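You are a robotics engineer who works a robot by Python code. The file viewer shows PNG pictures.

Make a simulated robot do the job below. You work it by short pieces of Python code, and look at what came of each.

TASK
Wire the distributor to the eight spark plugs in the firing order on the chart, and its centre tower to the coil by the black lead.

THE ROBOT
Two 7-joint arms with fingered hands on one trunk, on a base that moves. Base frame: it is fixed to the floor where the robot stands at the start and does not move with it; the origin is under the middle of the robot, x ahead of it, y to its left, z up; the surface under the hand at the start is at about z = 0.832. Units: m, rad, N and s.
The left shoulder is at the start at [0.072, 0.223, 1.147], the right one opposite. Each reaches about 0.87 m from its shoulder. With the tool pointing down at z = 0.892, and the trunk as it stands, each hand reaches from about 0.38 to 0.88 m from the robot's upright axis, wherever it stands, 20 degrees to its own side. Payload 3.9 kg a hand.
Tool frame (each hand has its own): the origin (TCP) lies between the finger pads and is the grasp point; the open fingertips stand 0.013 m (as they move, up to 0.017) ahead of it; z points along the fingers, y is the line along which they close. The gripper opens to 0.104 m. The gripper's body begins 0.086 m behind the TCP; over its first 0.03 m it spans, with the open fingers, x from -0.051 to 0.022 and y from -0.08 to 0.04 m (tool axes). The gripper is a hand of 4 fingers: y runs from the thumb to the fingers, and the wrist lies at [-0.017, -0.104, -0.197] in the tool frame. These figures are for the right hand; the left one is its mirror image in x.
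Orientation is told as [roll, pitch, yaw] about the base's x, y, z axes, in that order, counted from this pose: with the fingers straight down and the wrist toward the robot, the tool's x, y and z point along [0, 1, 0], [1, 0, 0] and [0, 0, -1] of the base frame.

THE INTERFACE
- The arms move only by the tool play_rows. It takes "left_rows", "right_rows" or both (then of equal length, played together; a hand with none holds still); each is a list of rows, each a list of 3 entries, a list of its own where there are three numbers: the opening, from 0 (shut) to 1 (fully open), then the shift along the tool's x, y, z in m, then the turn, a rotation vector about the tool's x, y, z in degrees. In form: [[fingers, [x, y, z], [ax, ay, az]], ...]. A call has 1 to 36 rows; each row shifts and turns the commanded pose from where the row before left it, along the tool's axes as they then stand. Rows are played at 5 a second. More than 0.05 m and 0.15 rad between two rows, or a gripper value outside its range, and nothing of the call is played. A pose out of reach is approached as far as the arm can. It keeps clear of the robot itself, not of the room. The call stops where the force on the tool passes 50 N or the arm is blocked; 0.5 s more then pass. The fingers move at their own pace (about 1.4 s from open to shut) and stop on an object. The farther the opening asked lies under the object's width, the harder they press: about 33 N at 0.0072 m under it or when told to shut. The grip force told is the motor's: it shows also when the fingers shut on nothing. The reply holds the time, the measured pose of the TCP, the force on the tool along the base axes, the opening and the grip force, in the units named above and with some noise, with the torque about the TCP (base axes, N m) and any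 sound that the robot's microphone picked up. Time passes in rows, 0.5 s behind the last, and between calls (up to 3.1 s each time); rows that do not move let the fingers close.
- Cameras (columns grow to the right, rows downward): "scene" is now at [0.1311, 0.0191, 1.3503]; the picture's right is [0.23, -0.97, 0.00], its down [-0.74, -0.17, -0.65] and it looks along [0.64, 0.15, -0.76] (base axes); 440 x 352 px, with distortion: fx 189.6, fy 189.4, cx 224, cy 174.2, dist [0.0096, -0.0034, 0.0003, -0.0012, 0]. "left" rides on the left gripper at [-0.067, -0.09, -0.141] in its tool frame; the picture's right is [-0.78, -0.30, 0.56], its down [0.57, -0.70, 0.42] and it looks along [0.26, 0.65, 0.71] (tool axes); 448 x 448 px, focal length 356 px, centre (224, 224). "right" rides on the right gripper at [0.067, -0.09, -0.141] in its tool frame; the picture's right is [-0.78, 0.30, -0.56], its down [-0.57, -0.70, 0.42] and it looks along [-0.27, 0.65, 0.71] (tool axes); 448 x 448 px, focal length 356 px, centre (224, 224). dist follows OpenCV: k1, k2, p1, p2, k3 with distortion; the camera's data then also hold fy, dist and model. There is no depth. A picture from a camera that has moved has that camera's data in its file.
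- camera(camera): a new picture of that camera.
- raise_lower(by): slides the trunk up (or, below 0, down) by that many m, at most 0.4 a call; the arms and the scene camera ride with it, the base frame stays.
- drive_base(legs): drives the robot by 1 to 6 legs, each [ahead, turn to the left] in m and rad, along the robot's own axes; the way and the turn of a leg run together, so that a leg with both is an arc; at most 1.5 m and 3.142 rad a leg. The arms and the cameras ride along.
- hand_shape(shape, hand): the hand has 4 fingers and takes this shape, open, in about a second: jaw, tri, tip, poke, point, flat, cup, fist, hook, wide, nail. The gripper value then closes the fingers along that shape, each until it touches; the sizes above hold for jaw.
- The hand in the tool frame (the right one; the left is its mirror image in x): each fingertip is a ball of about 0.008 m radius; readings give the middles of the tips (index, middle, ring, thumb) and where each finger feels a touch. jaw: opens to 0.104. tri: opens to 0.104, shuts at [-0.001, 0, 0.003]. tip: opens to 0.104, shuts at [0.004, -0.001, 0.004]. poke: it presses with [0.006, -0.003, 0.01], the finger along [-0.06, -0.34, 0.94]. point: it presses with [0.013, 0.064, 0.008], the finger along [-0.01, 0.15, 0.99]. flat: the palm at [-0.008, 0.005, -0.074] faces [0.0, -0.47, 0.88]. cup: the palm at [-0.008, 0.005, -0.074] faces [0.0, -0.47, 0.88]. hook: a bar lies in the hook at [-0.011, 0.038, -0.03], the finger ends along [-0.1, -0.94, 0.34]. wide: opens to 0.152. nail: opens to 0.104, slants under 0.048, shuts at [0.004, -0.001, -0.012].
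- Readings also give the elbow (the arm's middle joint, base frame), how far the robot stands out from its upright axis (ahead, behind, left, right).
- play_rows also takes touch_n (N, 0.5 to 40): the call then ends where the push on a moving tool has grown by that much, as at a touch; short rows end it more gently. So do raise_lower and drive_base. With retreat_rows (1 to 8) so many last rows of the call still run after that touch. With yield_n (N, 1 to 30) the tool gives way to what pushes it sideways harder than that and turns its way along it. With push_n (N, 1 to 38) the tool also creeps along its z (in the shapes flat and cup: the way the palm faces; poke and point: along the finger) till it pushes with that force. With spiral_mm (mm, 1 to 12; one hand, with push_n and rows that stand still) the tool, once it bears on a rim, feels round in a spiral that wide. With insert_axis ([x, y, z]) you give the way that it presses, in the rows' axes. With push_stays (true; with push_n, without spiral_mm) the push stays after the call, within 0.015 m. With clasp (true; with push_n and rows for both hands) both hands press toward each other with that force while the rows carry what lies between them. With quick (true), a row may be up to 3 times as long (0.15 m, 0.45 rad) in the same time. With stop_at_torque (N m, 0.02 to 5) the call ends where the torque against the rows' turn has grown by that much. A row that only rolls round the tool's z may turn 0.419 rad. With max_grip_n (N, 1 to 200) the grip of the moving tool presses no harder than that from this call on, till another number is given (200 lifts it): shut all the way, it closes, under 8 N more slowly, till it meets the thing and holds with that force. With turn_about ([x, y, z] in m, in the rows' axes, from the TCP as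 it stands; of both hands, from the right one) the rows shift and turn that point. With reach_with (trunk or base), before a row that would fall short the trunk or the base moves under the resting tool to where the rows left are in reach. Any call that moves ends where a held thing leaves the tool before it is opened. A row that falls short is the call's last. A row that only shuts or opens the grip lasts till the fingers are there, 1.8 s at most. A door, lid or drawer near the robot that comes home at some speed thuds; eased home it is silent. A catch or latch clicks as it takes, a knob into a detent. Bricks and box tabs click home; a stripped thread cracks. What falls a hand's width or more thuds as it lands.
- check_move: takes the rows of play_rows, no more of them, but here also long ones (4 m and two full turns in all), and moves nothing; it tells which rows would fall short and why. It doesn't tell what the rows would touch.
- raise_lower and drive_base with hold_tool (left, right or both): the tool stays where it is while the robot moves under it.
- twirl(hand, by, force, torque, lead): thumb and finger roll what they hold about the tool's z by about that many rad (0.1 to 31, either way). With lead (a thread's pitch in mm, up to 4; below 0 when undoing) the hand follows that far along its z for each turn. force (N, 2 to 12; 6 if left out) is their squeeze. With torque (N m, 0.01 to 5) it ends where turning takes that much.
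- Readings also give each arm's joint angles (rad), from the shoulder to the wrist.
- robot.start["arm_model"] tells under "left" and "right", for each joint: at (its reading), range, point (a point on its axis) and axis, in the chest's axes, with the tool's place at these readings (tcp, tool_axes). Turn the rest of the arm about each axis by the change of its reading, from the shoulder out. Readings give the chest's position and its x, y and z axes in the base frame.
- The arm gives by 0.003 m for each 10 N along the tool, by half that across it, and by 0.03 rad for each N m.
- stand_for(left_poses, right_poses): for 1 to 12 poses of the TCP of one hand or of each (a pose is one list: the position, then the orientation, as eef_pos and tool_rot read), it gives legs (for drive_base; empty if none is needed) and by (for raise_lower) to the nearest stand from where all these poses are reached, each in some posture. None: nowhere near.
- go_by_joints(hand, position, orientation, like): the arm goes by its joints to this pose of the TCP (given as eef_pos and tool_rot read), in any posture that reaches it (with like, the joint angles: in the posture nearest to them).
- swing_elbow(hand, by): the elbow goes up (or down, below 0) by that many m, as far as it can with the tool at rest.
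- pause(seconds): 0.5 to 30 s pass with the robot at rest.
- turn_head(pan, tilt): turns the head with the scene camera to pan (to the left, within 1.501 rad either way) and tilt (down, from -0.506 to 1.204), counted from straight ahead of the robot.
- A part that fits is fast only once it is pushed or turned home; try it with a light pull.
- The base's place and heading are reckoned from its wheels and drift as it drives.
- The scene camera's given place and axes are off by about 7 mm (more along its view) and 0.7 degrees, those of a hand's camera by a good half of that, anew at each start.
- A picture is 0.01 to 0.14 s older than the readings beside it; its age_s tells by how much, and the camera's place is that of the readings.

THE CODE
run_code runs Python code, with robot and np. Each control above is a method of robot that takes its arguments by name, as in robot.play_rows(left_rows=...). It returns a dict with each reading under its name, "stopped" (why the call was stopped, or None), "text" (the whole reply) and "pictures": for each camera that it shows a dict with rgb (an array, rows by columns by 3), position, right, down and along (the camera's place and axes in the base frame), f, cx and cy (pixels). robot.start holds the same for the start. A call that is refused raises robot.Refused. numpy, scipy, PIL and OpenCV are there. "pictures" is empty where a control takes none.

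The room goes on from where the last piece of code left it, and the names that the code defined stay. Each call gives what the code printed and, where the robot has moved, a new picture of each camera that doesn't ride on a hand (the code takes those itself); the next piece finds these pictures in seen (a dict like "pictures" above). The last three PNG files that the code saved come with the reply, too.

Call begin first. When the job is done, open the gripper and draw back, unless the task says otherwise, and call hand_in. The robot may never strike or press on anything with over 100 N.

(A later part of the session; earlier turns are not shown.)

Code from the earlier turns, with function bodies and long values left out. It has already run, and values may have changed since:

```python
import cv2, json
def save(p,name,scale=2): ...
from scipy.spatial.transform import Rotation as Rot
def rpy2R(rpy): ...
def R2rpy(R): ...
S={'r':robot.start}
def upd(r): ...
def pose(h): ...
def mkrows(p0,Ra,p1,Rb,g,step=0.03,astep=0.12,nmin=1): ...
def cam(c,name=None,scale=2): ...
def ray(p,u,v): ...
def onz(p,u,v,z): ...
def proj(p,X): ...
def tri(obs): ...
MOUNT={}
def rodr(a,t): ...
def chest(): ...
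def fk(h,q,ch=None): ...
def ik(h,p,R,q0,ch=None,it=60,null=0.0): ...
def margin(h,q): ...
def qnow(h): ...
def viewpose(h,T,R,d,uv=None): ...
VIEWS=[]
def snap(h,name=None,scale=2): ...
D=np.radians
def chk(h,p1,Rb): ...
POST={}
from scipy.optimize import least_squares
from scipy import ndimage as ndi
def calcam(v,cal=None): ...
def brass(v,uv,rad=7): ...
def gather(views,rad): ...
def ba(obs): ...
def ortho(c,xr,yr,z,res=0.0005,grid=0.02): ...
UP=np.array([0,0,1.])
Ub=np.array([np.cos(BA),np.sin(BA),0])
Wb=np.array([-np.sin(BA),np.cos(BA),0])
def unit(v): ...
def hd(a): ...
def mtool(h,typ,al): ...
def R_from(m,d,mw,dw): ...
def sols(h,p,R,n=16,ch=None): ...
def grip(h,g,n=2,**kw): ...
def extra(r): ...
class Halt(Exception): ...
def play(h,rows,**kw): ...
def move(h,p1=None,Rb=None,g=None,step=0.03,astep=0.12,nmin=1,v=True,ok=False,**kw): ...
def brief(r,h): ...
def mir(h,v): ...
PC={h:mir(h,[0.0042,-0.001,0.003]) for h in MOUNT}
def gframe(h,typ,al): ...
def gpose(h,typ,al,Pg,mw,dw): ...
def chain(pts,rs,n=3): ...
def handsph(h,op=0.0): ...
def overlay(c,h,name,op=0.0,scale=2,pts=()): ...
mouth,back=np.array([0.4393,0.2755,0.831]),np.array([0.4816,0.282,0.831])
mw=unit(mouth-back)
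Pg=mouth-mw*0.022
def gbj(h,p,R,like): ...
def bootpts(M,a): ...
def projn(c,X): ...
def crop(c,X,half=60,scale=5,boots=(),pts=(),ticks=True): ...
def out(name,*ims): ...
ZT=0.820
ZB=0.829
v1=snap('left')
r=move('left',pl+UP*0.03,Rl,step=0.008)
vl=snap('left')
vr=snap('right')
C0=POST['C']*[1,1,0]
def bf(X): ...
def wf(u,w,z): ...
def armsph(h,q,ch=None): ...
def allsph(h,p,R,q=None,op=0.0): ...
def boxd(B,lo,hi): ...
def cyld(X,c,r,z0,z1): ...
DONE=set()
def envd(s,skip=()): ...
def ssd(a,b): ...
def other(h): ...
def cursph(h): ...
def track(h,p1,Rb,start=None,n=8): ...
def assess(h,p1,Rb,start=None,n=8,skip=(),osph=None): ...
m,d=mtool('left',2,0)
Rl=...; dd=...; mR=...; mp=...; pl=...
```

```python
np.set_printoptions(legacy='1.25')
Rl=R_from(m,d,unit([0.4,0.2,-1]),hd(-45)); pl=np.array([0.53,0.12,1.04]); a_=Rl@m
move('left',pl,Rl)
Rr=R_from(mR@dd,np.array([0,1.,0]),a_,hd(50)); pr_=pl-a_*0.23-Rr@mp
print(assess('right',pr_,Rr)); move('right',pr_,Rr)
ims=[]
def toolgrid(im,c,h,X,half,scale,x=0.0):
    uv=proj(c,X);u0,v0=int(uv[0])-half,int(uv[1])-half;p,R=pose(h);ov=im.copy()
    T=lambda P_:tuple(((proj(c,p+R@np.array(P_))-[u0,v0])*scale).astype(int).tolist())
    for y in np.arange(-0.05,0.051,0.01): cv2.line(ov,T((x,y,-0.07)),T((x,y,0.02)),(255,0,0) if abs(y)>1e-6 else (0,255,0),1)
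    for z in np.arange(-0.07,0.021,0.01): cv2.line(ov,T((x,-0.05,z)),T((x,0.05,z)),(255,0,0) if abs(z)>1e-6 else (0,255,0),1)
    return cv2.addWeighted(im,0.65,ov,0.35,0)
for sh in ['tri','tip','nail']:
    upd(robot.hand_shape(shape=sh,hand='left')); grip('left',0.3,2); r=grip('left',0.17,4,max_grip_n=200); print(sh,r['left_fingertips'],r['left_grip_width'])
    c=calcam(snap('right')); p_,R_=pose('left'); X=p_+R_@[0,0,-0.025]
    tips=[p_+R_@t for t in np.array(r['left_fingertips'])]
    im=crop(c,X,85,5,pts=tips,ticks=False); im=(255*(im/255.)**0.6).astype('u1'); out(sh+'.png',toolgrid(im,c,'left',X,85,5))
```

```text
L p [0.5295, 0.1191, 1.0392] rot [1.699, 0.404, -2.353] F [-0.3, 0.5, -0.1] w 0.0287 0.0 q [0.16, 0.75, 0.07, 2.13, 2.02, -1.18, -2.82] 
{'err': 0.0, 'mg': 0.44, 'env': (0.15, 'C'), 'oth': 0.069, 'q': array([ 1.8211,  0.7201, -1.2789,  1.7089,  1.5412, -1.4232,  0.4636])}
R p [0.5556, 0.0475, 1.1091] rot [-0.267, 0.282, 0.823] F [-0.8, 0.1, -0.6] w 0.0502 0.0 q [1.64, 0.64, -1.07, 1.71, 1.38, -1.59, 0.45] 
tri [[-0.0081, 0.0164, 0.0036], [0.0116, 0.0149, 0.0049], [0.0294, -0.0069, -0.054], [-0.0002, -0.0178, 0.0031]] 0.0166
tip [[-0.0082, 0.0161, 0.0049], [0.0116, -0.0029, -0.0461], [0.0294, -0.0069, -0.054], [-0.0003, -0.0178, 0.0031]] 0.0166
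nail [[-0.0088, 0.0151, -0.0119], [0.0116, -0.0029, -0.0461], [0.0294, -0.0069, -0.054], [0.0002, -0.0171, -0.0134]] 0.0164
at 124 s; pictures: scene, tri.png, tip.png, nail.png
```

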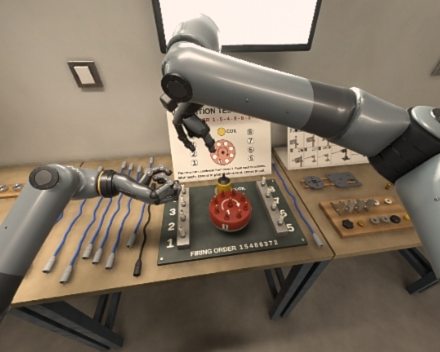

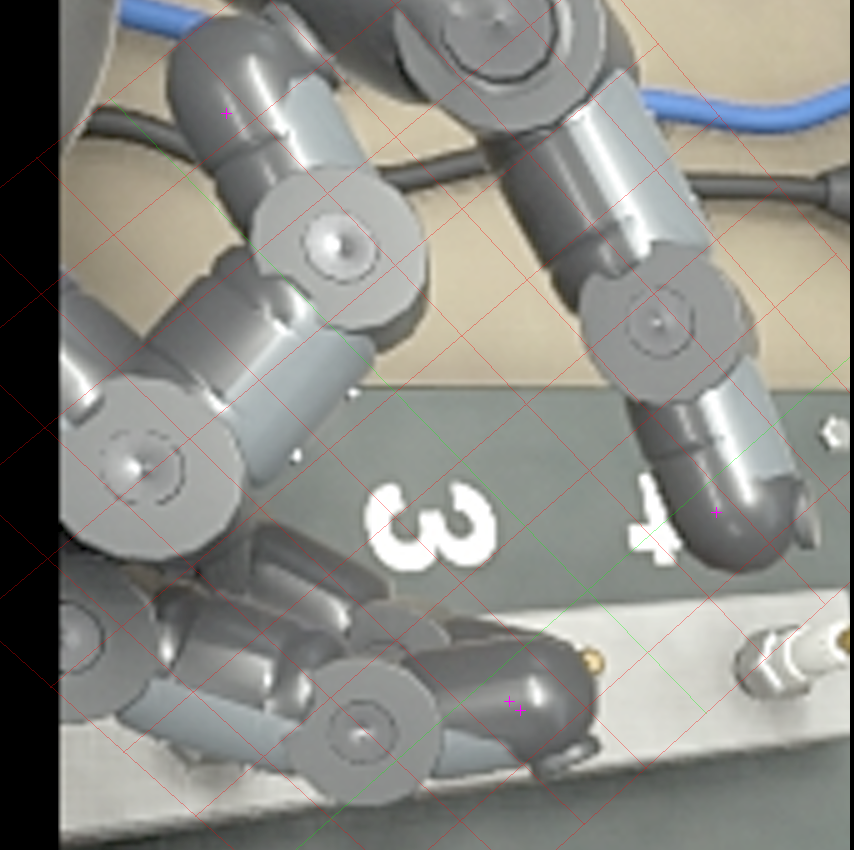

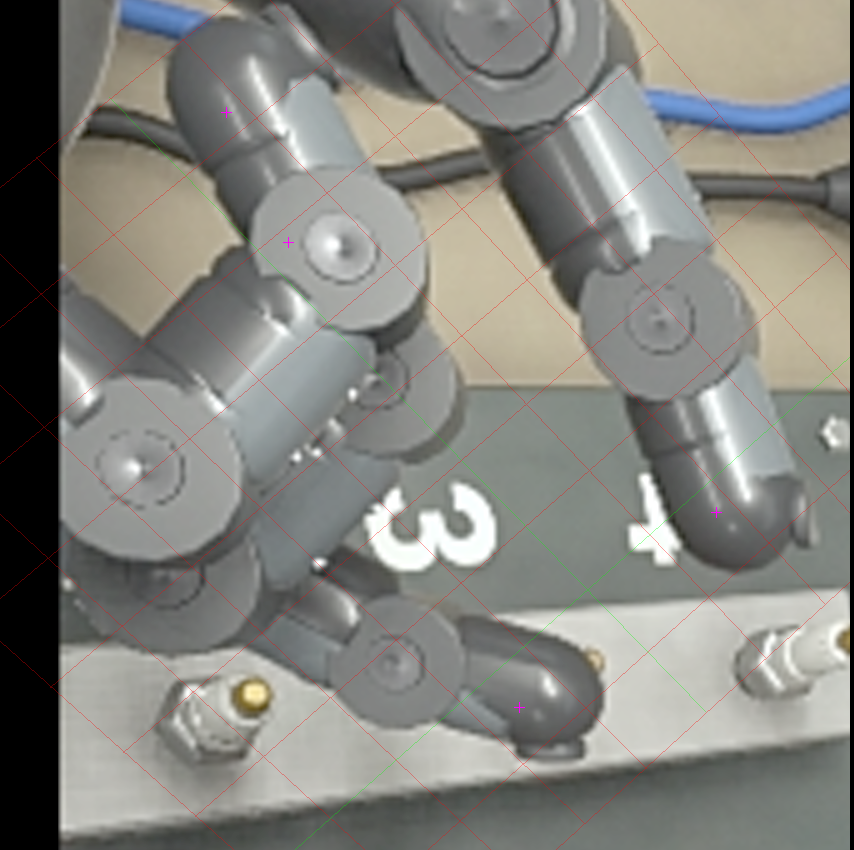

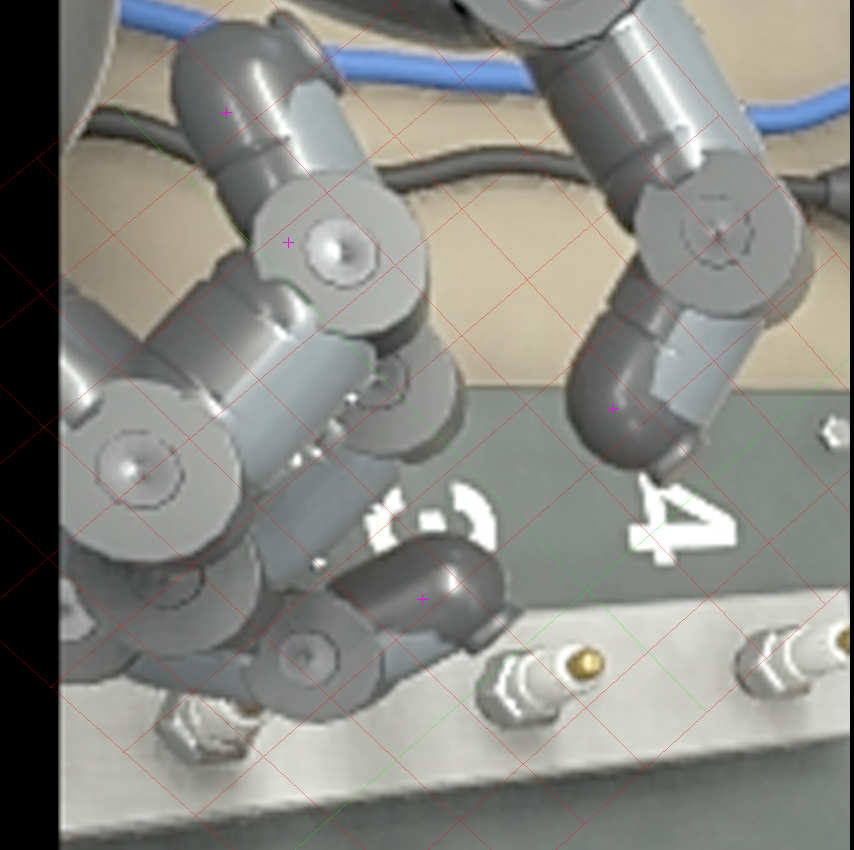

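```python
def handsph(h,op=0.0,sh='tip'):
    s=chain([(0.0085,0.015+op,0.006),(0.009,0.025+op,-0.010),(0.01,0.034+op*.7,-0.034),(0.011,0.025,-0.078)],[0.008,0.009,0.0105,0.013])
    s+=chain([(0,-0.0185-op,0.0045),(0,-0.027-op,-0.0165),(0,-0.037-op*.7,-0.05),(0,-0.045,-0.10)],[0.009,0.010,0.014,0.022])
    s+=chain([(-0.011,-0.005,-0.046),(-0.011,0.002,-0.027),(-0.011,0.032,-0.032),(-0.011,0.022,-0.08)],[0.008,0.009,0.0105,0.013])
    s+=chain([(-0.03,-0.006,-0.054),(-0.032,-0.003,-0.035),(-0.035,0.026,-0.036),(-0.036,0.02,-0.082)],[0.008,0.009,0.0105,0.013])
    for x in (-0.031,0.002):
        s+=chain([(x,0.012,-0.1),(x*.6-0.007,-0.055,-0.14)],[0.02,0.024],4)
    s+=chain([(-0.017,-0.07,-0.15),(-0.017,-0.104,-0.197)],[0.033,0.047],2)
    s+=chain([(0.01,-0.09,-0.165),(0.07,-0.1,-0.152)],[0.012,0.022],3)
    s=np.array(s); s[:,:3]=mir(h,s[:,:3]); return s
upd(robot.hand_shape(shape='tip',hand='left')); grip('left',0.3,2)
move('right',[0.50,-0.1,1.12],rpy2R(D((0,0,70))))
mouth=np.array([0.4405,0.277,ZB]); mw=hd(188); Pg=mouth-mw*0.020
p,R=gpose('left',2,20,Pg,mw,-UP)
print(assess('left',p+UP*0.1,R)); move('left',p+UP*0.1,R)
Rr=rpy2R(D((5,-20,100))); pr_=viewpose('right',p+UP*0.02,Rr,0.36,(130,170)); A=assess('right',pr_,Rr); print(pr_,A)
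if A['err']<0.003 and A['env'][0]>0.03 and A['oth']>0.04: move('right',pr_,Rr)
upd(robot.pause(seconds=0.6)); vl=snap('left');vr=snap('right')
out('c.png',crop(calcam(vl),Pg,56,5,[(mouth,mw)]),crop(calcam(vr),Pg,56,5,[(mouth,mw)]))
```

```text
R p [0.4977, -0.1009, 1.1204] rot [0.0, -0.004, 1.219] F [0.4, 0.0, 0.0] w 0.0502 0.1 q [1.13, 1.23, -0.56, 2.09, 1.87, -1.34, -0.07] 
{'err': 0.0, 'mg': 0.21, 'env': (0.079, 'P2'), 'oth': 0.194, 'q': array([ 0.3772,  1.2734, -0.2304,  1.8774,  1.9872, -1.4847, -0.5528])}
L p [0.4662, 0.2814, 0.9306] rot [-0.345, 0.038, -1.203] F [0.4, -0.6, 0.8] w 0.0303 0.1 q [0.42, 1.34, -0.3, 1.87, 2.05, -1.44, -0.58] 
[0.5817 0.1216 0.92  ] {'err': 0.0, 'mg': 0.47, 'env': (0.005, 'P3'), 'oth': 0.112, 'q': array([ 1.1234,  0.3397, -0.7596,  1.1625,  1.8459, -1.2471, -0.9633])}
at 134 s; pictures: scene, c.png
```

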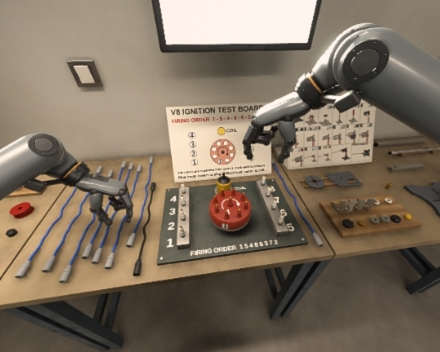

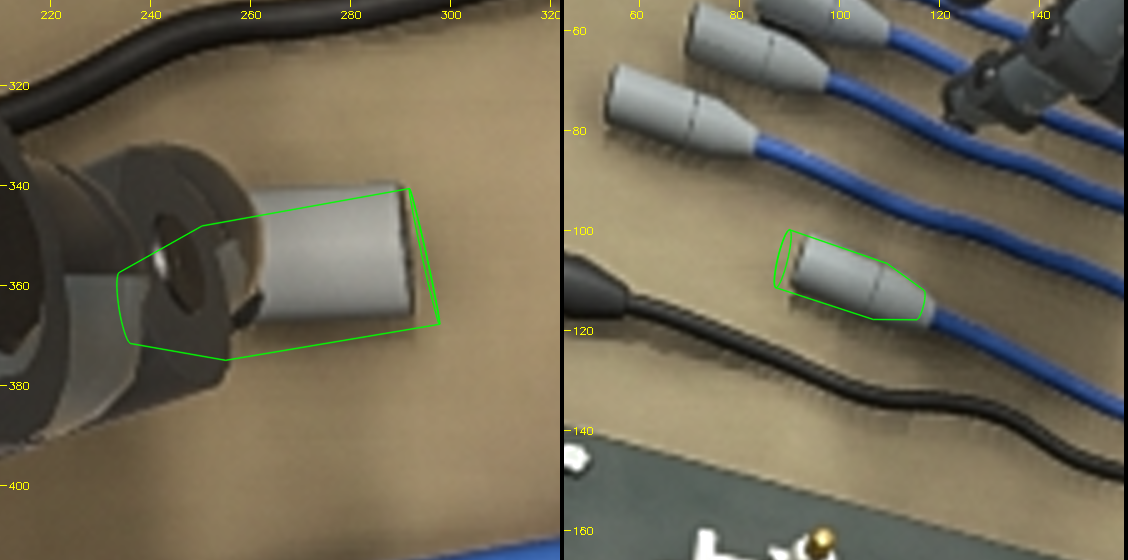

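```python
BR=0.009; BL=0.043
def perp(a):
    e1=unit(np.cross(a,UP if abs(a[2])<0.9 else [1,0,0])); return e1,np.cross(a,e1)
def silh(c,M,a):
    """model points on the outline, and a point just outside for each"""
    v=c['position']-M; vp=v-a*(v@a); dist=np.linalg.norm(vp); e1=vp/dist; e2=np.cross(a,e1); ph=np.arccos(min(BR/dist,1)); X=[];N=[]
    for sg in (1,-1):
        n=np.cos(ph)*e1+sg*np.sin(ph)*e2
        for s in np.linspace(0.002,0.028,12): X.append(M-a*s+BR*n);N.append(n)
        if abs(unit(v)@a)<0.75:
            for s in (0.034,0.037,0.040): X.append(M-a*s+(BR-(s-0.030)/0.013*0.0042)*n);N.append(unit(n-a*0.32))
    front=(v@a)>0
    for t in np.linspace(-1.15,1.15,12):
        n=(-1 if front else 1)*np.cos(t)*e1+np.sin(t)*e2; X.append(M+(BR-0.0004)*n); N.append(a*np.cos(t)+np.sin(t)*e2*abs(unit(v)@a))
    return np.array(X),np.array(N)
def samp(im,uv): return np.stack([ndi.map_coordinates(im[...,k],[uv[...,1]-0.5,uv[...,0]-0.5],order=1,mode='nearest') for k in range(3)],-1)
def edges(c,M,a,rng_,black=False):
    X,N=silh(c,M,a); uv=projn(c,X); n=projn(c,X+N*1e-3)-uv
    # true image normals: across the local tangent
    n/=np.linalg.norm(n,axis=1)[:,None]
    ax=projn(c,X+a*1e-3)-uv; ax/=np.linalg.norm(ax,axis=1)[:,None]
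    side=np.abs(N@a)<0.05; nn=np.stack([-ax[:,1],ax[:,0]],1); nn*=np.sign((nn*n).sum(1))[:,None]; n[side]=nn[side]
    ts=np.arange(-rng_,rng_+.01,0.25); im=c['rgb'].astype(float); Q=uv[:,None]+ts[None,:,None]*n[:,None]
    I1=samp(im,Q-0.8*n[:,None]);I2=samp(im,Q+0.8*n[:,None]);I0=samp(im,Q-2.2*n[:,None]);I3=samp(im,Q+2.2*n[:,None])
    f=lambda I:np.stack([np.log(I.mean(-1)+15)*0.6,2.2*(I[...,0]-I[...,2])/(I[...,0]+I[...,2]+20),2*(I[...,1]-(I[...,0]+I[...,2])/2)/(I.sum(-1)/1.5+20)],-1)
    g=np.linalg.norm(f(I1)-f(I2),axis=-1); F0=f(I0); L=I0.mean(-1)
    ok=(np.abs(F0[...,1])<(0.22 if black else 0.17))&(np.abs(F0[...,2])<0.1)&((L<85) if black else (L>78))
    g=g*ok*np.minimum(np.linalg.norm(f(I0)-f(I3),axis=-1)/0.15,1)*np.exp(-0.5*(ts/(rng_*1.2))**2)
    k=g.argmax(1); w=g[np.arange(len(k)),k]; good=(w>0.07)&(k>0)&(k<len(ts)-1)&(uv.min(1)>3)&(uv.max(1)<445)
    return good,uv+ts[k][:,None]*n,n
def fitboot(cs,M,a,sp=(0.01,0.01,0.01),sa=(0.3,0.3),black=False,rngs=(9,6,4,3,2,1.5),v=True,Rp=np.eye(3)):
    M0=np.array(M,float);a0=unit(a);e1,e2=perp(a0);x=np.zeros(5)
    G0=M0-a0*0.02
    def po(x):
        aa=unit(a0+x[3]*e1+x[4]*e2); return G0+x[:3]+aa*0.02,aa
    for rg in rngs:
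        Mi,ai=po(x); E=[edges(c,Mi,ai,rg,black) for c in cs]; nE=[len(e[0]) for e in E]
        def res(x):
            Mi,ai=po(x);o=[]
            for c,(good,uv,n) in zip(cs,E):
                X=silh(c,Mi,ai)[0]
                if len(X)!=len(uv): o.append(np.zeros(good.sum()));continue
                r_=((projn(c,X)-uv)*n).sum(1)[good]; s_=max(0.5,rg/5); o.append(np.sign(r_)*np.sqrt(np.log1p((r_/s_)**2)))
            return np.r_[np.concatenate(o),(Rp.T@x[:3])/np.array(sp),x[3:]/np.array(sa)]
        s=least_squares(res,x,x_scale=[1e-3]*3+[0.05]*2,diff_step=None);x=s.x
    Mi,ai=po(x)
    if v: print('fit M',Mi,'a',ai,'n',[int(e[0].sum()) for e in E],'rms %.2f'%np.sqrt((s.fun[:-5]**2).mean()),'sd',np.sqrt(np.diag(np.linalg.inv(s.jac.T@s.jac))))
    return Mi,ai
cs=[calcam(vl),calcam(vr)]
M,a=fitboot(cs,mouth,mw,sp=(0.01,0.01,0.002),sa=(0.3,0.03))
M2,a2=fitboot([calcam(VIEWS[12]),calcam(VIEWS[13])],[0.3781,0.3094,0.83],mw,sa=(0.3,0.3))
out('c.png',*[crop(c,Pg,40,5,[(M,a)]) for c in cs],crop(calcam(VIEWS[12]),M2-a2*.02,40,5,[(M2,a2)]))
```

```text
fit M [0.4436 0.2769 0.8317] a [-0.9996 -0.0235 -0.016 ] n [28, 38] rms 0.82 sd [0.0001 0.0002 0.0003 0.0142 0.0176]
fit M [0.3785 0.3089 0.829 ] a [-0.9915 -0.1256  0.0337] n [41, 32] rms 0.77 sd [0.0002 0.0001 0.0005 0.0096 0.0295]
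at 134 s; pictures: c.png
```

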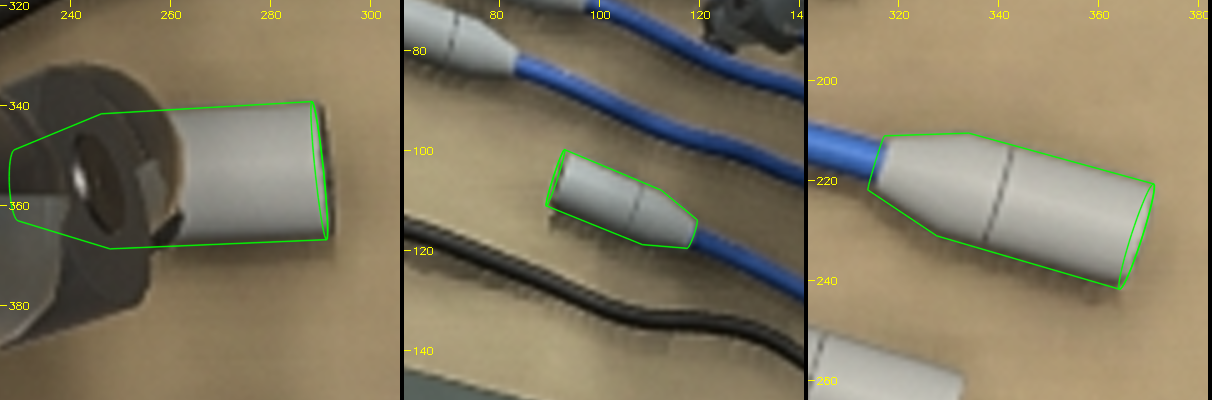

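```python
def tipinfo(h):
    r=S['r']; t=r[h+'_fingertips']; print('  tips',t[0],t[3],'touch',r.get(h+'_touch'),'w',r[h+'_grip_width'],r[h+'_finger_force'])
M[2]=ZB; a=unit(a*[1,1,0]); Pg=M-a*0.019
p,R=gpose('left',2,20,Pg,a,-UP)
move('left',p+UP*0.012,R); upd(robot.pause(seconds=0.5)); vl=snap('left')
M,a=fitboot([calcam(vl)],M,a,sp=(0.01,0.01,0.0003),sa=(0.3,0.005)); Pg=M-a*0.019
p,R=gpose('left',2,20,Pg,a,-UP)
move('left',p+UP*0.008,R)
r=move('left',p-UP*0.006,R,step=0.002,touch_n=2.5); tipinfo('left')
r=grip('left',0.0,4,max_grip_n=8,push_n=3); brief(r,'left'); tipinfo('left')
v1=snap('left')
pl,Rl=pose('left')
r=move('left',pl+UP*0.03,Rl,step=0.006,ok=True); tipinfo('left')
v2=snap('left'); 
pl,Rl=pose('left'); Pq=pl+Rl@PC['left']
out('c.png',crop(calcam(vl),Pg,52,4,[(M,a)]),crop(calcam(v1),Pg,52,4,[(M,a)]),crop(calcam(v2),Pq,52,4,[(Pq+a*0.019,a)]))
```

```text
L p [0.4663, 0.2783, 0.8415] rot [-0.351, 0.041, -1.316] F [0.2, -0.1, 0.8] w 0.0303 0.1 q [0.42, 1.18, -0.46, 1.76, 1.9, -1.43, -0.77] 
fit M [0.4437 0.2776 0.8289] a [-0.9997 -0.023  -0.0005] n [39] rms 0.51 sd [0.0001 0.0001 0.0003 0.0067 0.005 ]
L p [0.4685, 0.2774, 0.8397] rot [-0.35, 0.035, -1.316] F [0.3, -0.5, -0.6] w 0.0303 0.1 q [0.42, 1.17, -0.46, 1.74, 1.9, -1.43, -0.78] 
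  ! ["stopped in row 6 (left hand): the force on the tool changed by as much as was asked; the commanded pose now lies on the row's line, as far along as the tool got"]
L p [0.4684, 0.2789, 0.8324] rot [-0.35, 0.035, -1.316] F [0.3, -0.3, 0.3] w 0.0307 0.0 q [0.42, 1.16, -0.47, 1.73, 1.89, -1.42, -0.79] stopped in row 6 (left hand): the force on the tool changed by as much as was asked; the commanded pose now lies on the row's line, as far along as the tool got
  tips [-0.0094, 0.0223, 0.0051] [-0.0008, -0.0244, 0.0028] touch [None, None, None, [0.0064, -0.0248, 0.012]] w 0.0307 0.0
L p [0.469, 0.2779, 0.8337] rot [-0.35, 0.037, -1.316] F [-0.2, 1.0, 2.8] w 0.0076 8.3 q [0.42, 1.16, -0.47, 1.74, 1.89, -1.42, -0.78] 
  tips [-0.0085, 0.0099, 0.0052] [0.0016, -0.0174, 0.0033] touch [[-0.0056, 0.0049, 0.0044], None, None, [0.0011, -0.0123, 0.0061]] w 0.0076 8.3
L p [0.4684, 0.2785, 0.8613] rot [-0.35, 0.037, -1.316] F [-0.9, -0.1, 0.5] w 0.0074 3.6 q [0.43, 1.2, -0.43, 1.77, 1.93, -1.45, -0.75] 
  tips [-0.0077, 0.0115, 0.005] [0.0005, -0.017, 0.0029] touch [[-0.0057, 0.0053, 0.0072], None, None, [-0.0013, -0.0116, 0.005]] w 0.0074 3.6
at 142 s; pictures: scene, c.png
```

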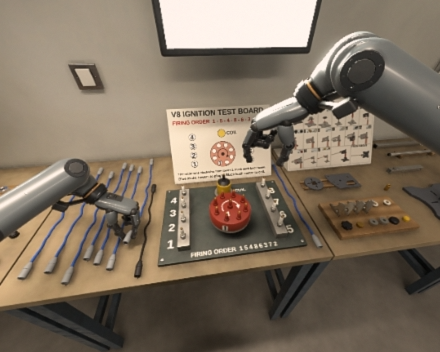

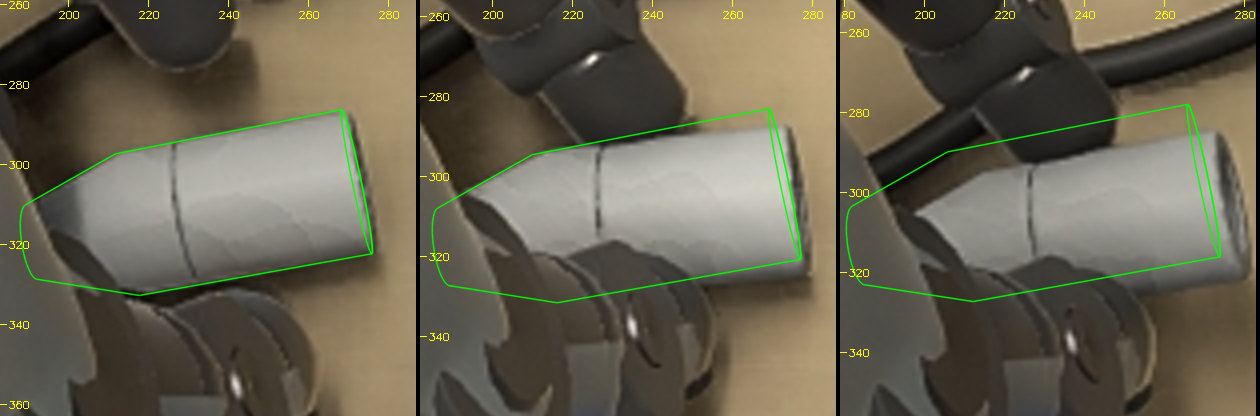

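```python
def inhand(h,Mt,at,cs,black=False,sp=(0.004,0.0015,0.004),sa=(0.25,0.25),**kw):
    p,R=pose(h); M,a=fitboot(cs,p+R@Mt,R@at,sp=sp,sa=sa,black=black,Rp=R,v=False,**kw)
    Mt,at=R.T@(M-p),R.T@a; e=1 if h=='right' else -1
    s=(Mt-PC[h])@at; print('  inhand M',Mt,'a',at,'alpha %.1f'%np.degrees(np.arctan2(at[2],abs(at[0]))),'s %.4f'%s,'off',Mt-at*s-PC[h])
    return Mt,at,M,a
m,d=gframe('left',2,20); Mt,at=PC['left']+m*0.019,m
Mt,at,M,a=inhand('left',Mt,at,[calcam(v2)])
r=move('left',pl+UP*0.08+Ub*0.02,Rl,step=0.008,ok=True); tipinfo('left')
v2=snap('left'); vr=snap('right','r.png')
Mt,at,M,a=inhand('left',Mt,at,[calcam(v2)])
out('c.png',crop(calcam(v2),M,70,4,[(M,a)]),crop(calcam(vr),M,70,4,[(M,a)]))
```

```text
inhand M [-0.0206 -0.0057  0.0167] a [-0.8982 -0.2077  0.3874] alpha 23.3 s 0.0210 off [ 0.0025 -0.0004  0.0055]
L p [0.4877, 0.28, 0.9427] rot [-0.35, 0.037, -1.316] F [0.5, -0.4, -0.4] w 0.0076 3.7 q [0.57, 1.23, -0.36, 1.74, 2.02, -1.59, -0.65] 
  tips [-0.0087, 0.0093, 0.0061] [0.0005, -0.017, 0.0029] touch [[-0.0052, 0.0054, 0.0069], None, None, [-0.0012, -0.0116, 0.0056]] w 0.0076 3.7
  inhand M [-0.0203 -0.0024  0.0184] a [-0.8611  0.0263  0.5077] alpha 30.5 s 0.0216 off [ 0.0025 -0.002   0.0044]
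at 145 s; pictures: scene, r.png, c.png
```

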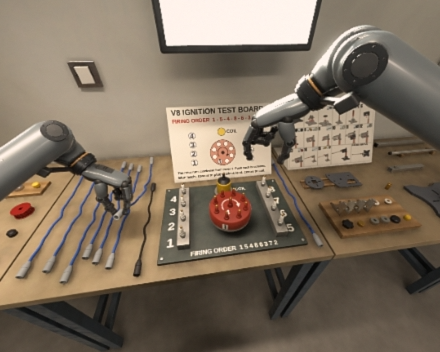

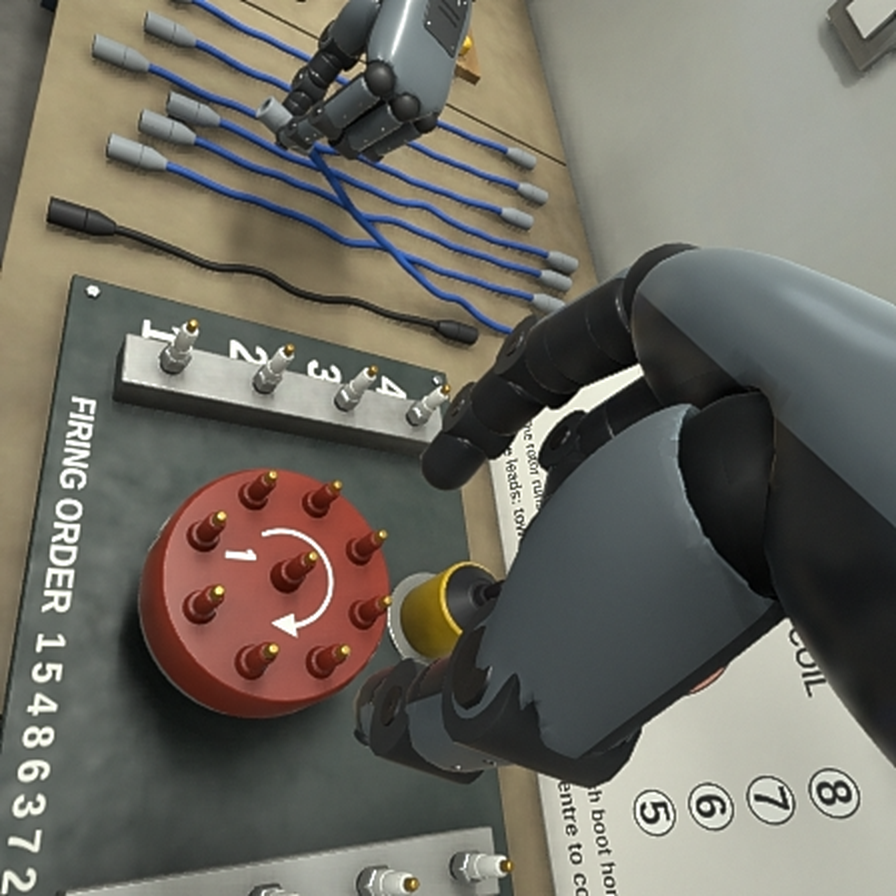

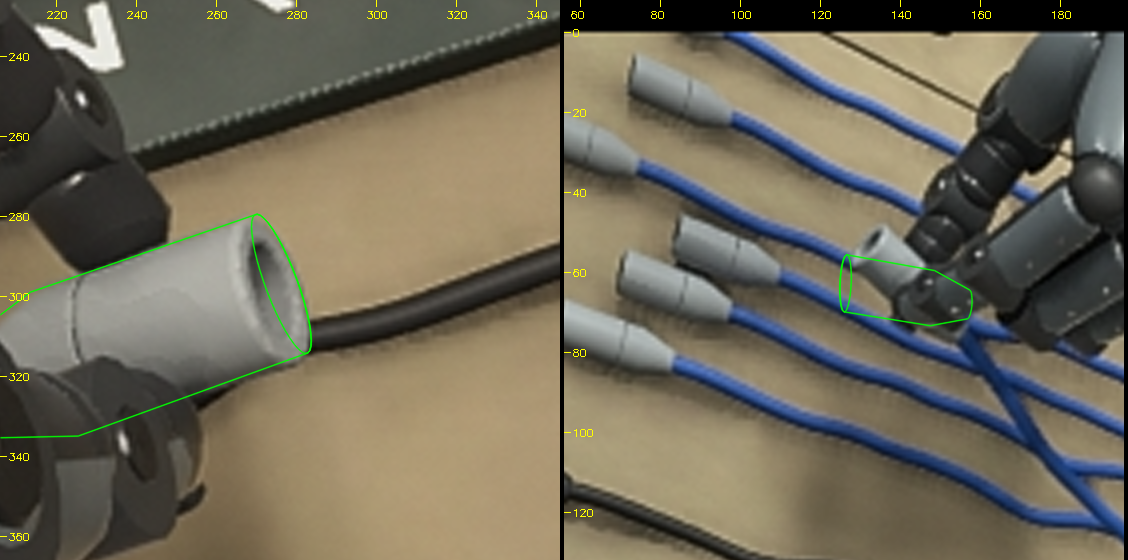

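```python
move('left',p+UP*0.03,R,step=0.01,ok=True)
r=move('left',p-UP*0.004,R,step=0.003,touch_n=2.5)
grip('left',0.3,3,max_grip_n=200); tipinfo('left')
move('left',p+UP*0.012,R); upd(robot.pause(seconds=0.5)); vl=snap('left')
M,a=fitboot([calcam(vl)],Pg+hd(181)*0.019,hd(181),sp=(0.01,0.01,0.0003),sa=(0.3,0.005),rngs=(14,10,6,4,3,2))
move('left',p+UP*0.09,R); upd(robot.hand_shape(shape='tri',hand='left')); grip('left',0.3,2); tipinfo('left')
vr=snap('right')
out('c.png',crop(calcam(vl),M,70,4,[(M,a)]),crop(calcam(vr),M,70,4,[(M,a)]))
```

```text
L p [0.4695, 0.2791, 0.859] rot [-0.35, 0.042, -1.316] F [-0.4, -0.5, -0.5] w 0.0076 3.2 q [0.43, 1.19, -0.41, 1.77, 1.92, -1.47, -0.74] 
  ! ["stopped in row 10 (left hand): the force on the tool changed by as much as was asked; the commanded pose now lies on the row's line, as far along as the tool got"]
L p [0.4673, 0.2779, 0.8337] rot [-0.348, 0.043, -1.316] F [0.2, 0.5, 0.6] w 0.0073 4.4 q [0.42, 1.18, -0.45, 1.75, 1.9, -1.43, -0.77] stopped in row 10 (left hand): the force on the tool changed by as much as was asked; the commanded pose now lies on the row's line, as far along as the tool got
  tips [-0.0089, 0.0221, 0.0035] [-0.0011, -0.0233, 0.0022] touch None w 0.0335 0.1
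L p [0.4673, 0.2792, 0.8433] rot [-0.343, 0.036, -1.316] F [-0.3, -0.9, 0.1] w 0.0332 0.0 q [0.42, 1.19, -0.43, 1.76, 1.91, -1.44, -0.76] 
fit M [0.4403 0.2795 0.8288] a [-0.9998 -0.0215 -0.0004] n [38] rms 0.54 sd [0.0001 0.0001 0.0003 0.0062 0.005 ]
L p [0.4678, 0.278, 0.9208] rot [-0.349, 0.035, -1.316] F [0.1, -0.1, -0.3] w 0.0332 0.0 q [0.48, 1.26, -0.34, 1.82, 2.02, -1.53, -0.65] 
  tips [-0.0092, 0.0218, 0.0044] [-0.0001, -0.0239, 0.0031] touch None w 0.0315 0.1
at 156 s; pictures: scene, c.png
```

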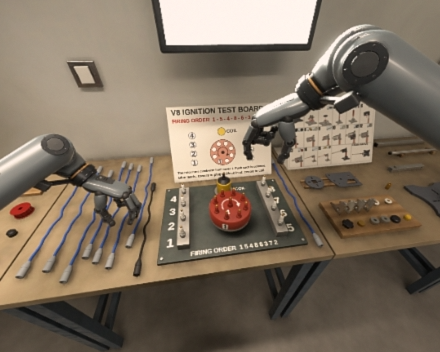

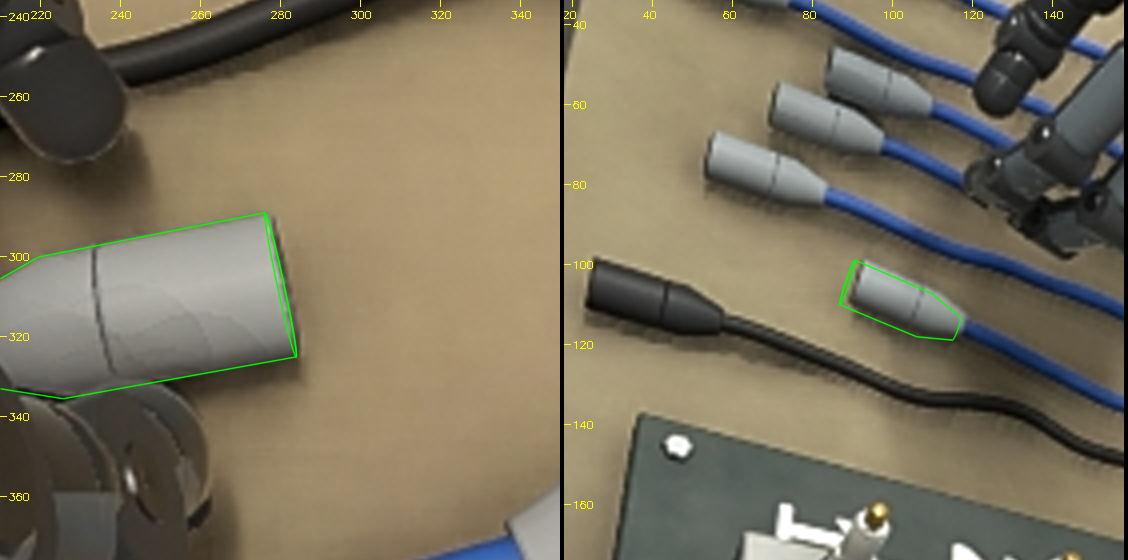

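```python
PC={h:mir(h,[-0.0017,-0.001,0.005]) for h in MOUNT}
YC={h:np.array([0,1.,0]) for h in MOUNT}
def tipinfo(h):
    r=S['r']; t=r[h+'_fingertips']; print('  tips',t[0],t[1],t[3],'touch',r.get(h+'_touch'),'w',r[h+'_grip_width'],r[h+'_finger_force'])
Pg=M-a*0.018
p,R=gpose('left',2,0,Pg,a,-UP)
move('left',p+UP*0.04,R); move('left',p+UP*0.008,R)
r=move('left',p-UP*0.006,R,step=0.002,touch_n=2.5); tipinfo('left')
r=grip('left',0.0,4,max_grip_n=15,push_n=3); brief(r,'left'); tipinfo('left')
v1=snap('left')
pl,Rl=pose('left')
r=move('left',pl+UP*0.03,Rl,step=0.006,ok=True); tipinfo('left')
v2=snap('left'); vr=snap('right')
pl,Rl=pose('left'); Pq=pl+Rl@PC['left']
out('c.png',crop(calcam(v1),Pg,52,4,[(M,a)]),crop(calcam(v2),Pq,52,4,[(Pq+a*0.018,a)]),crop(calcam(vr),Pq,52,4,[(Pq+a*0.018,a)]))
```

```text
L p [0.4567, 0.278, 0.8754] rot [0.008, 0.005, -1.551] F [0.1, -0.1, -0.6] w 0.0318 0.1 q [0.22, 1.32, -0.24, 2.03, 1.89, -1.3, -1.03] 
L p [0.4563, 0.2792, 0.8412] rot [-0.006, -0.006, -1.541] F [0.5, -1.4, -0.4] w 0.0318 0.1 q [0.21, 1.27, -0.3, 1.99, 1.84, -1.27, -1.07] 
  ! ["stopped in row 6 (left hand): the force on the tool changed by as much as was asked; the commanded pose now lies on the row's line, as far along as the tool got"]
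L p [0.4563, 0.28, 0.8335] rot [-0.004, -0.004, -1.549] F [0.4, -0.5, -0.1] w 0.0318 0.0 q [0.21, 1.26, -0.31, 1.98, 1.83, -1.27, -1.09] stopped in row 6 (left hand): the force on the tool changed by as much as was asked; the commanded pose now lies on the row's line, as far along as the tool got
  tips [-0.0089, 0.0231, 0.0039] [0.0112, 0.0239, 0.0032] [-0.0001, -0.0239, 0.0031] touch [None, None, None, [-0.0038, -0.0277, 0.0125]] w 0.0318 0.0
L p [0.4562, 0.28, 0.8335] rot [-0.002, -0.004, -1.549] F [0.7, 0.4, 2.4] w 0.0114 15.0 q [0.21, 1.26, -0.31, 1.98, 1.83, -1.27, -1.09] 
  tips [-0.0076, 0.013, 0.0046] [0.0112, 0.0113, 0.0033] [-0.0009, -0.0153, 0.0029] touch [[-0.0074, 0.008, 0.0025], [0.0107, 0.0063, 0.0048], None, [0.0, -0.0112, 0.0053]] w 0.0114 15.0
L p [0.4563, 0.2805, 0.8624] rot [-0.004, -0.006, -1.549] F [-0.4, -0.2, -0.9] w 0.0111 15.2 q [0.22, 1.3, -0.26, 2.0, 1.87, -1.3, -1.05] 
  tips [-0.0076, 0.013, 0.0046] [0.0112, 0.0113, 0.0033] [-0.0009, -0.0153, 0.0029] touch [[-0.0082, 0.0077, 0.0028], [0.0117, 0.0069, 0.0056], None, [-0.0001, -0.0101, 0.0041]] w 0.0111 15.2
at 164 s; pictures: scene, c.png
```

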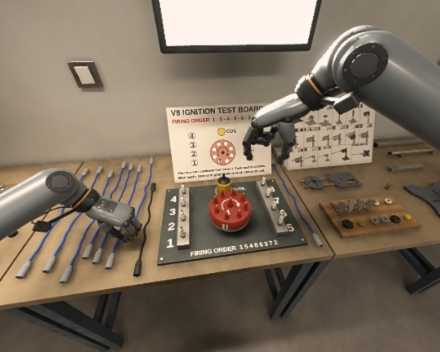

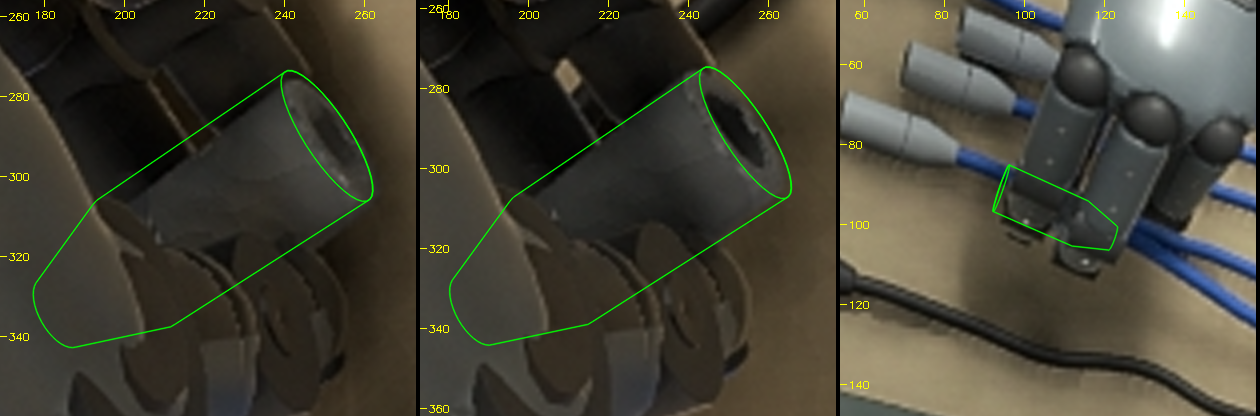

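```python
r=grip('left',0.0,5,max_grip_n=28); tipinfo('left')
upd(robot.pause(seconds=3)); tipinfo('left')
move('left',pl+UP*0.10+Ub*0.01,Rl,step=0.015); tipinfo('left')
p2,R2=gpose('left',2,0,[0.50,0.27,0.98],-UP,hd(-25))
print(assess('left',p2,R2))
move('right',[0.47,-0.08,1.12],rpy2R(D((-10,-15,65))))
move('left',p2,R2,astep=0.08); tipinfo('left')
upd(robot.pause(seconds=1)); v2=snap('left','l.png'); vr=snap('right','r.png')
```

```text
tips [-0.0076, 0.0126, 0.0028] [0.0112, 0.0113, 0.0033] [0.0008, -0.0146, 0.0035] touch [[-0.0077, 0.0083, 0.0032], [0.011, 0.0064, 0.005], None, [0.0001, -0.0096, 0.0029]] w 0.009 27.6
  tips [-0.0076, 0.0126, 0.0028] [0.0112, 0.0113, 0.0033] [0.0008, -0.0146, 0.0035] touch [[-0.0077, 0.0077, 0.0029], [0.0109, 0.0069, 0.0044], None, [0.0003, -0.0106, 0.003]] w 0.009 28.4
L p [0.4672, 0.2806, 0.9627] rot [-0.004, -0.006, -1.549] F [-0.7, 0.1, 0.3] w 0.009 28.2 q [0.34, 1.36, -0.13, 2.0, 2.02, -1.45, -0.94] 
  tips [-0.0076, 0.0126, 0.0028] [0.0112, 0.0113, 0.0033] [0.0008, -0.0146, 0.0035] touch [[-0.0084, 0.0074, 0.0029], [0.0105, 0.0069, 0.0052], None, [-0.0002, -0.011, 0.0032]] w 0.009 28.2
{'err': 0.0, 'mg': 0.23, 'env': (0.066, 'table'), 'oth': 0.311, 'q': array([-0.1946,  0.4266,  0.4932,  2.152 ,  1.9775, -1.3329, -2.5805])}
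R p [0.4686, -0.0799, 1.1182] rot [-0.17, -0.257, 1.135] F [1.4, -0.2, 0.9] w 0.0502 0.0 q [0.87, 1.45, -0.4, 2.45, 1.64, -0.93, 0.12] 
L p [0.4939, 0.2703, 0.9782] rot [1.573, 0.004, -2.009] F [-0.5, -0.5, -1.5] w 0.0089 28.3 q [-0.26, 0.61, 0.44, 2.14, 2.12, -1.19, -2.66] 
  tips [-0.0076, 0.0126, 0.0028] [0.0106, 0.0117, 0.0048] [0.0008, -0.0146, 0.0035] touch [[-0.0083, 0.0079, 0.0024], [0.0112, 0.0068, 0.0045], None, [0.0001, -0.01, 0.0036]] w 0.0089 28.3
at 177 s; pictures: scene, l.png, r.png
```

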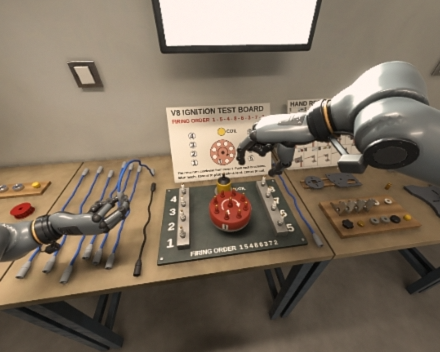

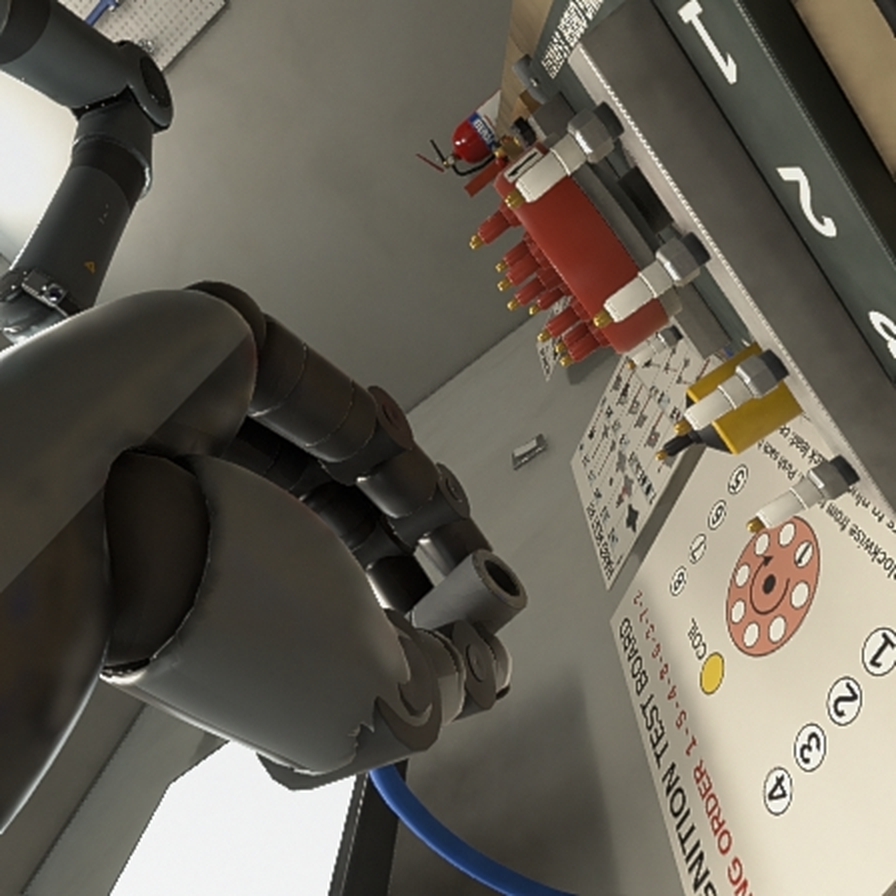

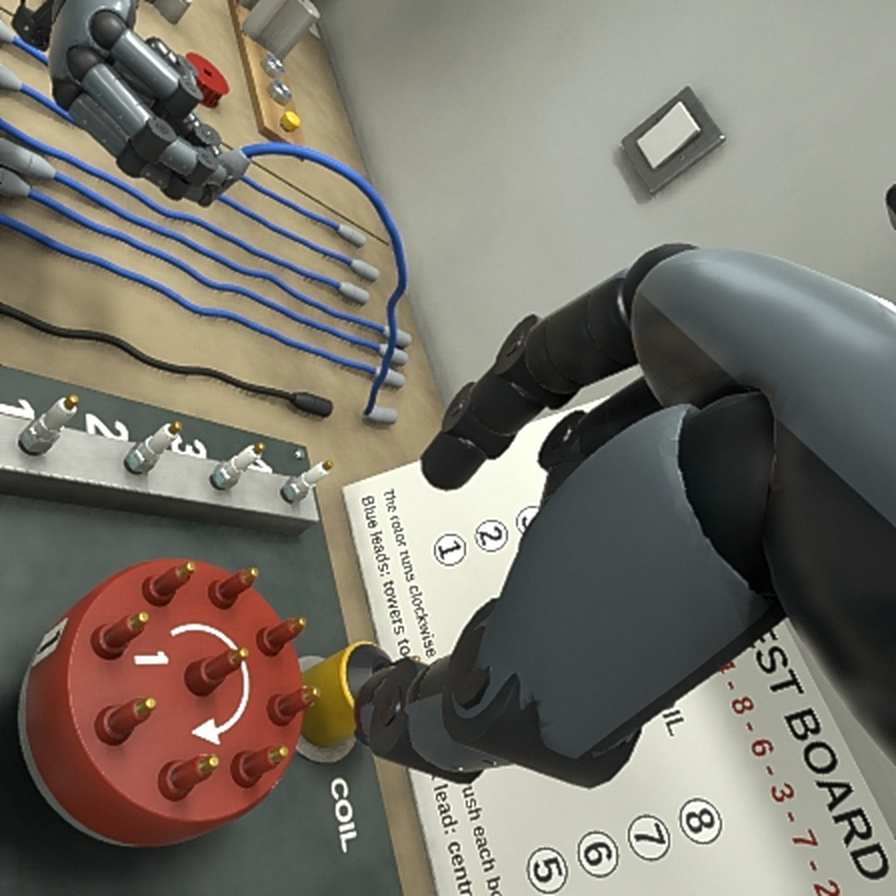

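```python
def profile(c,Q,hw=0.02,z0=-0.055,z1=0.012,res=0.00015):
    v=c['position']-Q; e=unit(np.cross(UP,v)); ss=np.arange(-hw,hw,res); zs=np.arange(z1,z0,-res)
    Sg,Z=np.meshgrid(ss,zs); uv=projn(c,Q+Sg[...,None]*e+Z[...,None]*UP)
    im=cv2.remap(c['rgb'],(uv[...,0]-0.5).astype('f4'),(uv[...,1]-0.5).astype('f4'),cv2.INTER_CUBIC); im=(255*(im/255.)**0.75).astype('u1'); ov=im.copy()
    for z in np.arange(np.ceil((Q[2]+z0)*200)/200,Q[2]+z1,0.005):
        r_=int((Q[2]+z1-z)/res); cv2.line(ov,(0,r_),(im.shape[1],r_),(0,255,0),1); cv2.putText(im,'%.3f'%z,(0,r_),0,0.35,(0,255,255),1); cv2.putText(ov,'%.3f'%z,(0,r_),0,0.35,(0,255,255),1)
    for s in np.arange(-0.015,0.016,0.005): c_=int((s+hw)/res); cv2.line(ov,(c_,0),(c_,im.shape[0]),(0,255,0),1)
    return cv2.addWeighted(im,0.75,ov,0.25,0)
c=calcam(v2)
out('c.png',profile(c,POST['P1']),profile(c,POST['T1']),profile(c,POST['K']),profile(calcam(vr),POST['T1']))
ps=cam('scene')
out('d.png',crop(calcam(vr),(175,170),60,5),crop(ps,(120,200),60,5))
```

```text
at 177 s; pictures: c.png, d.png
```

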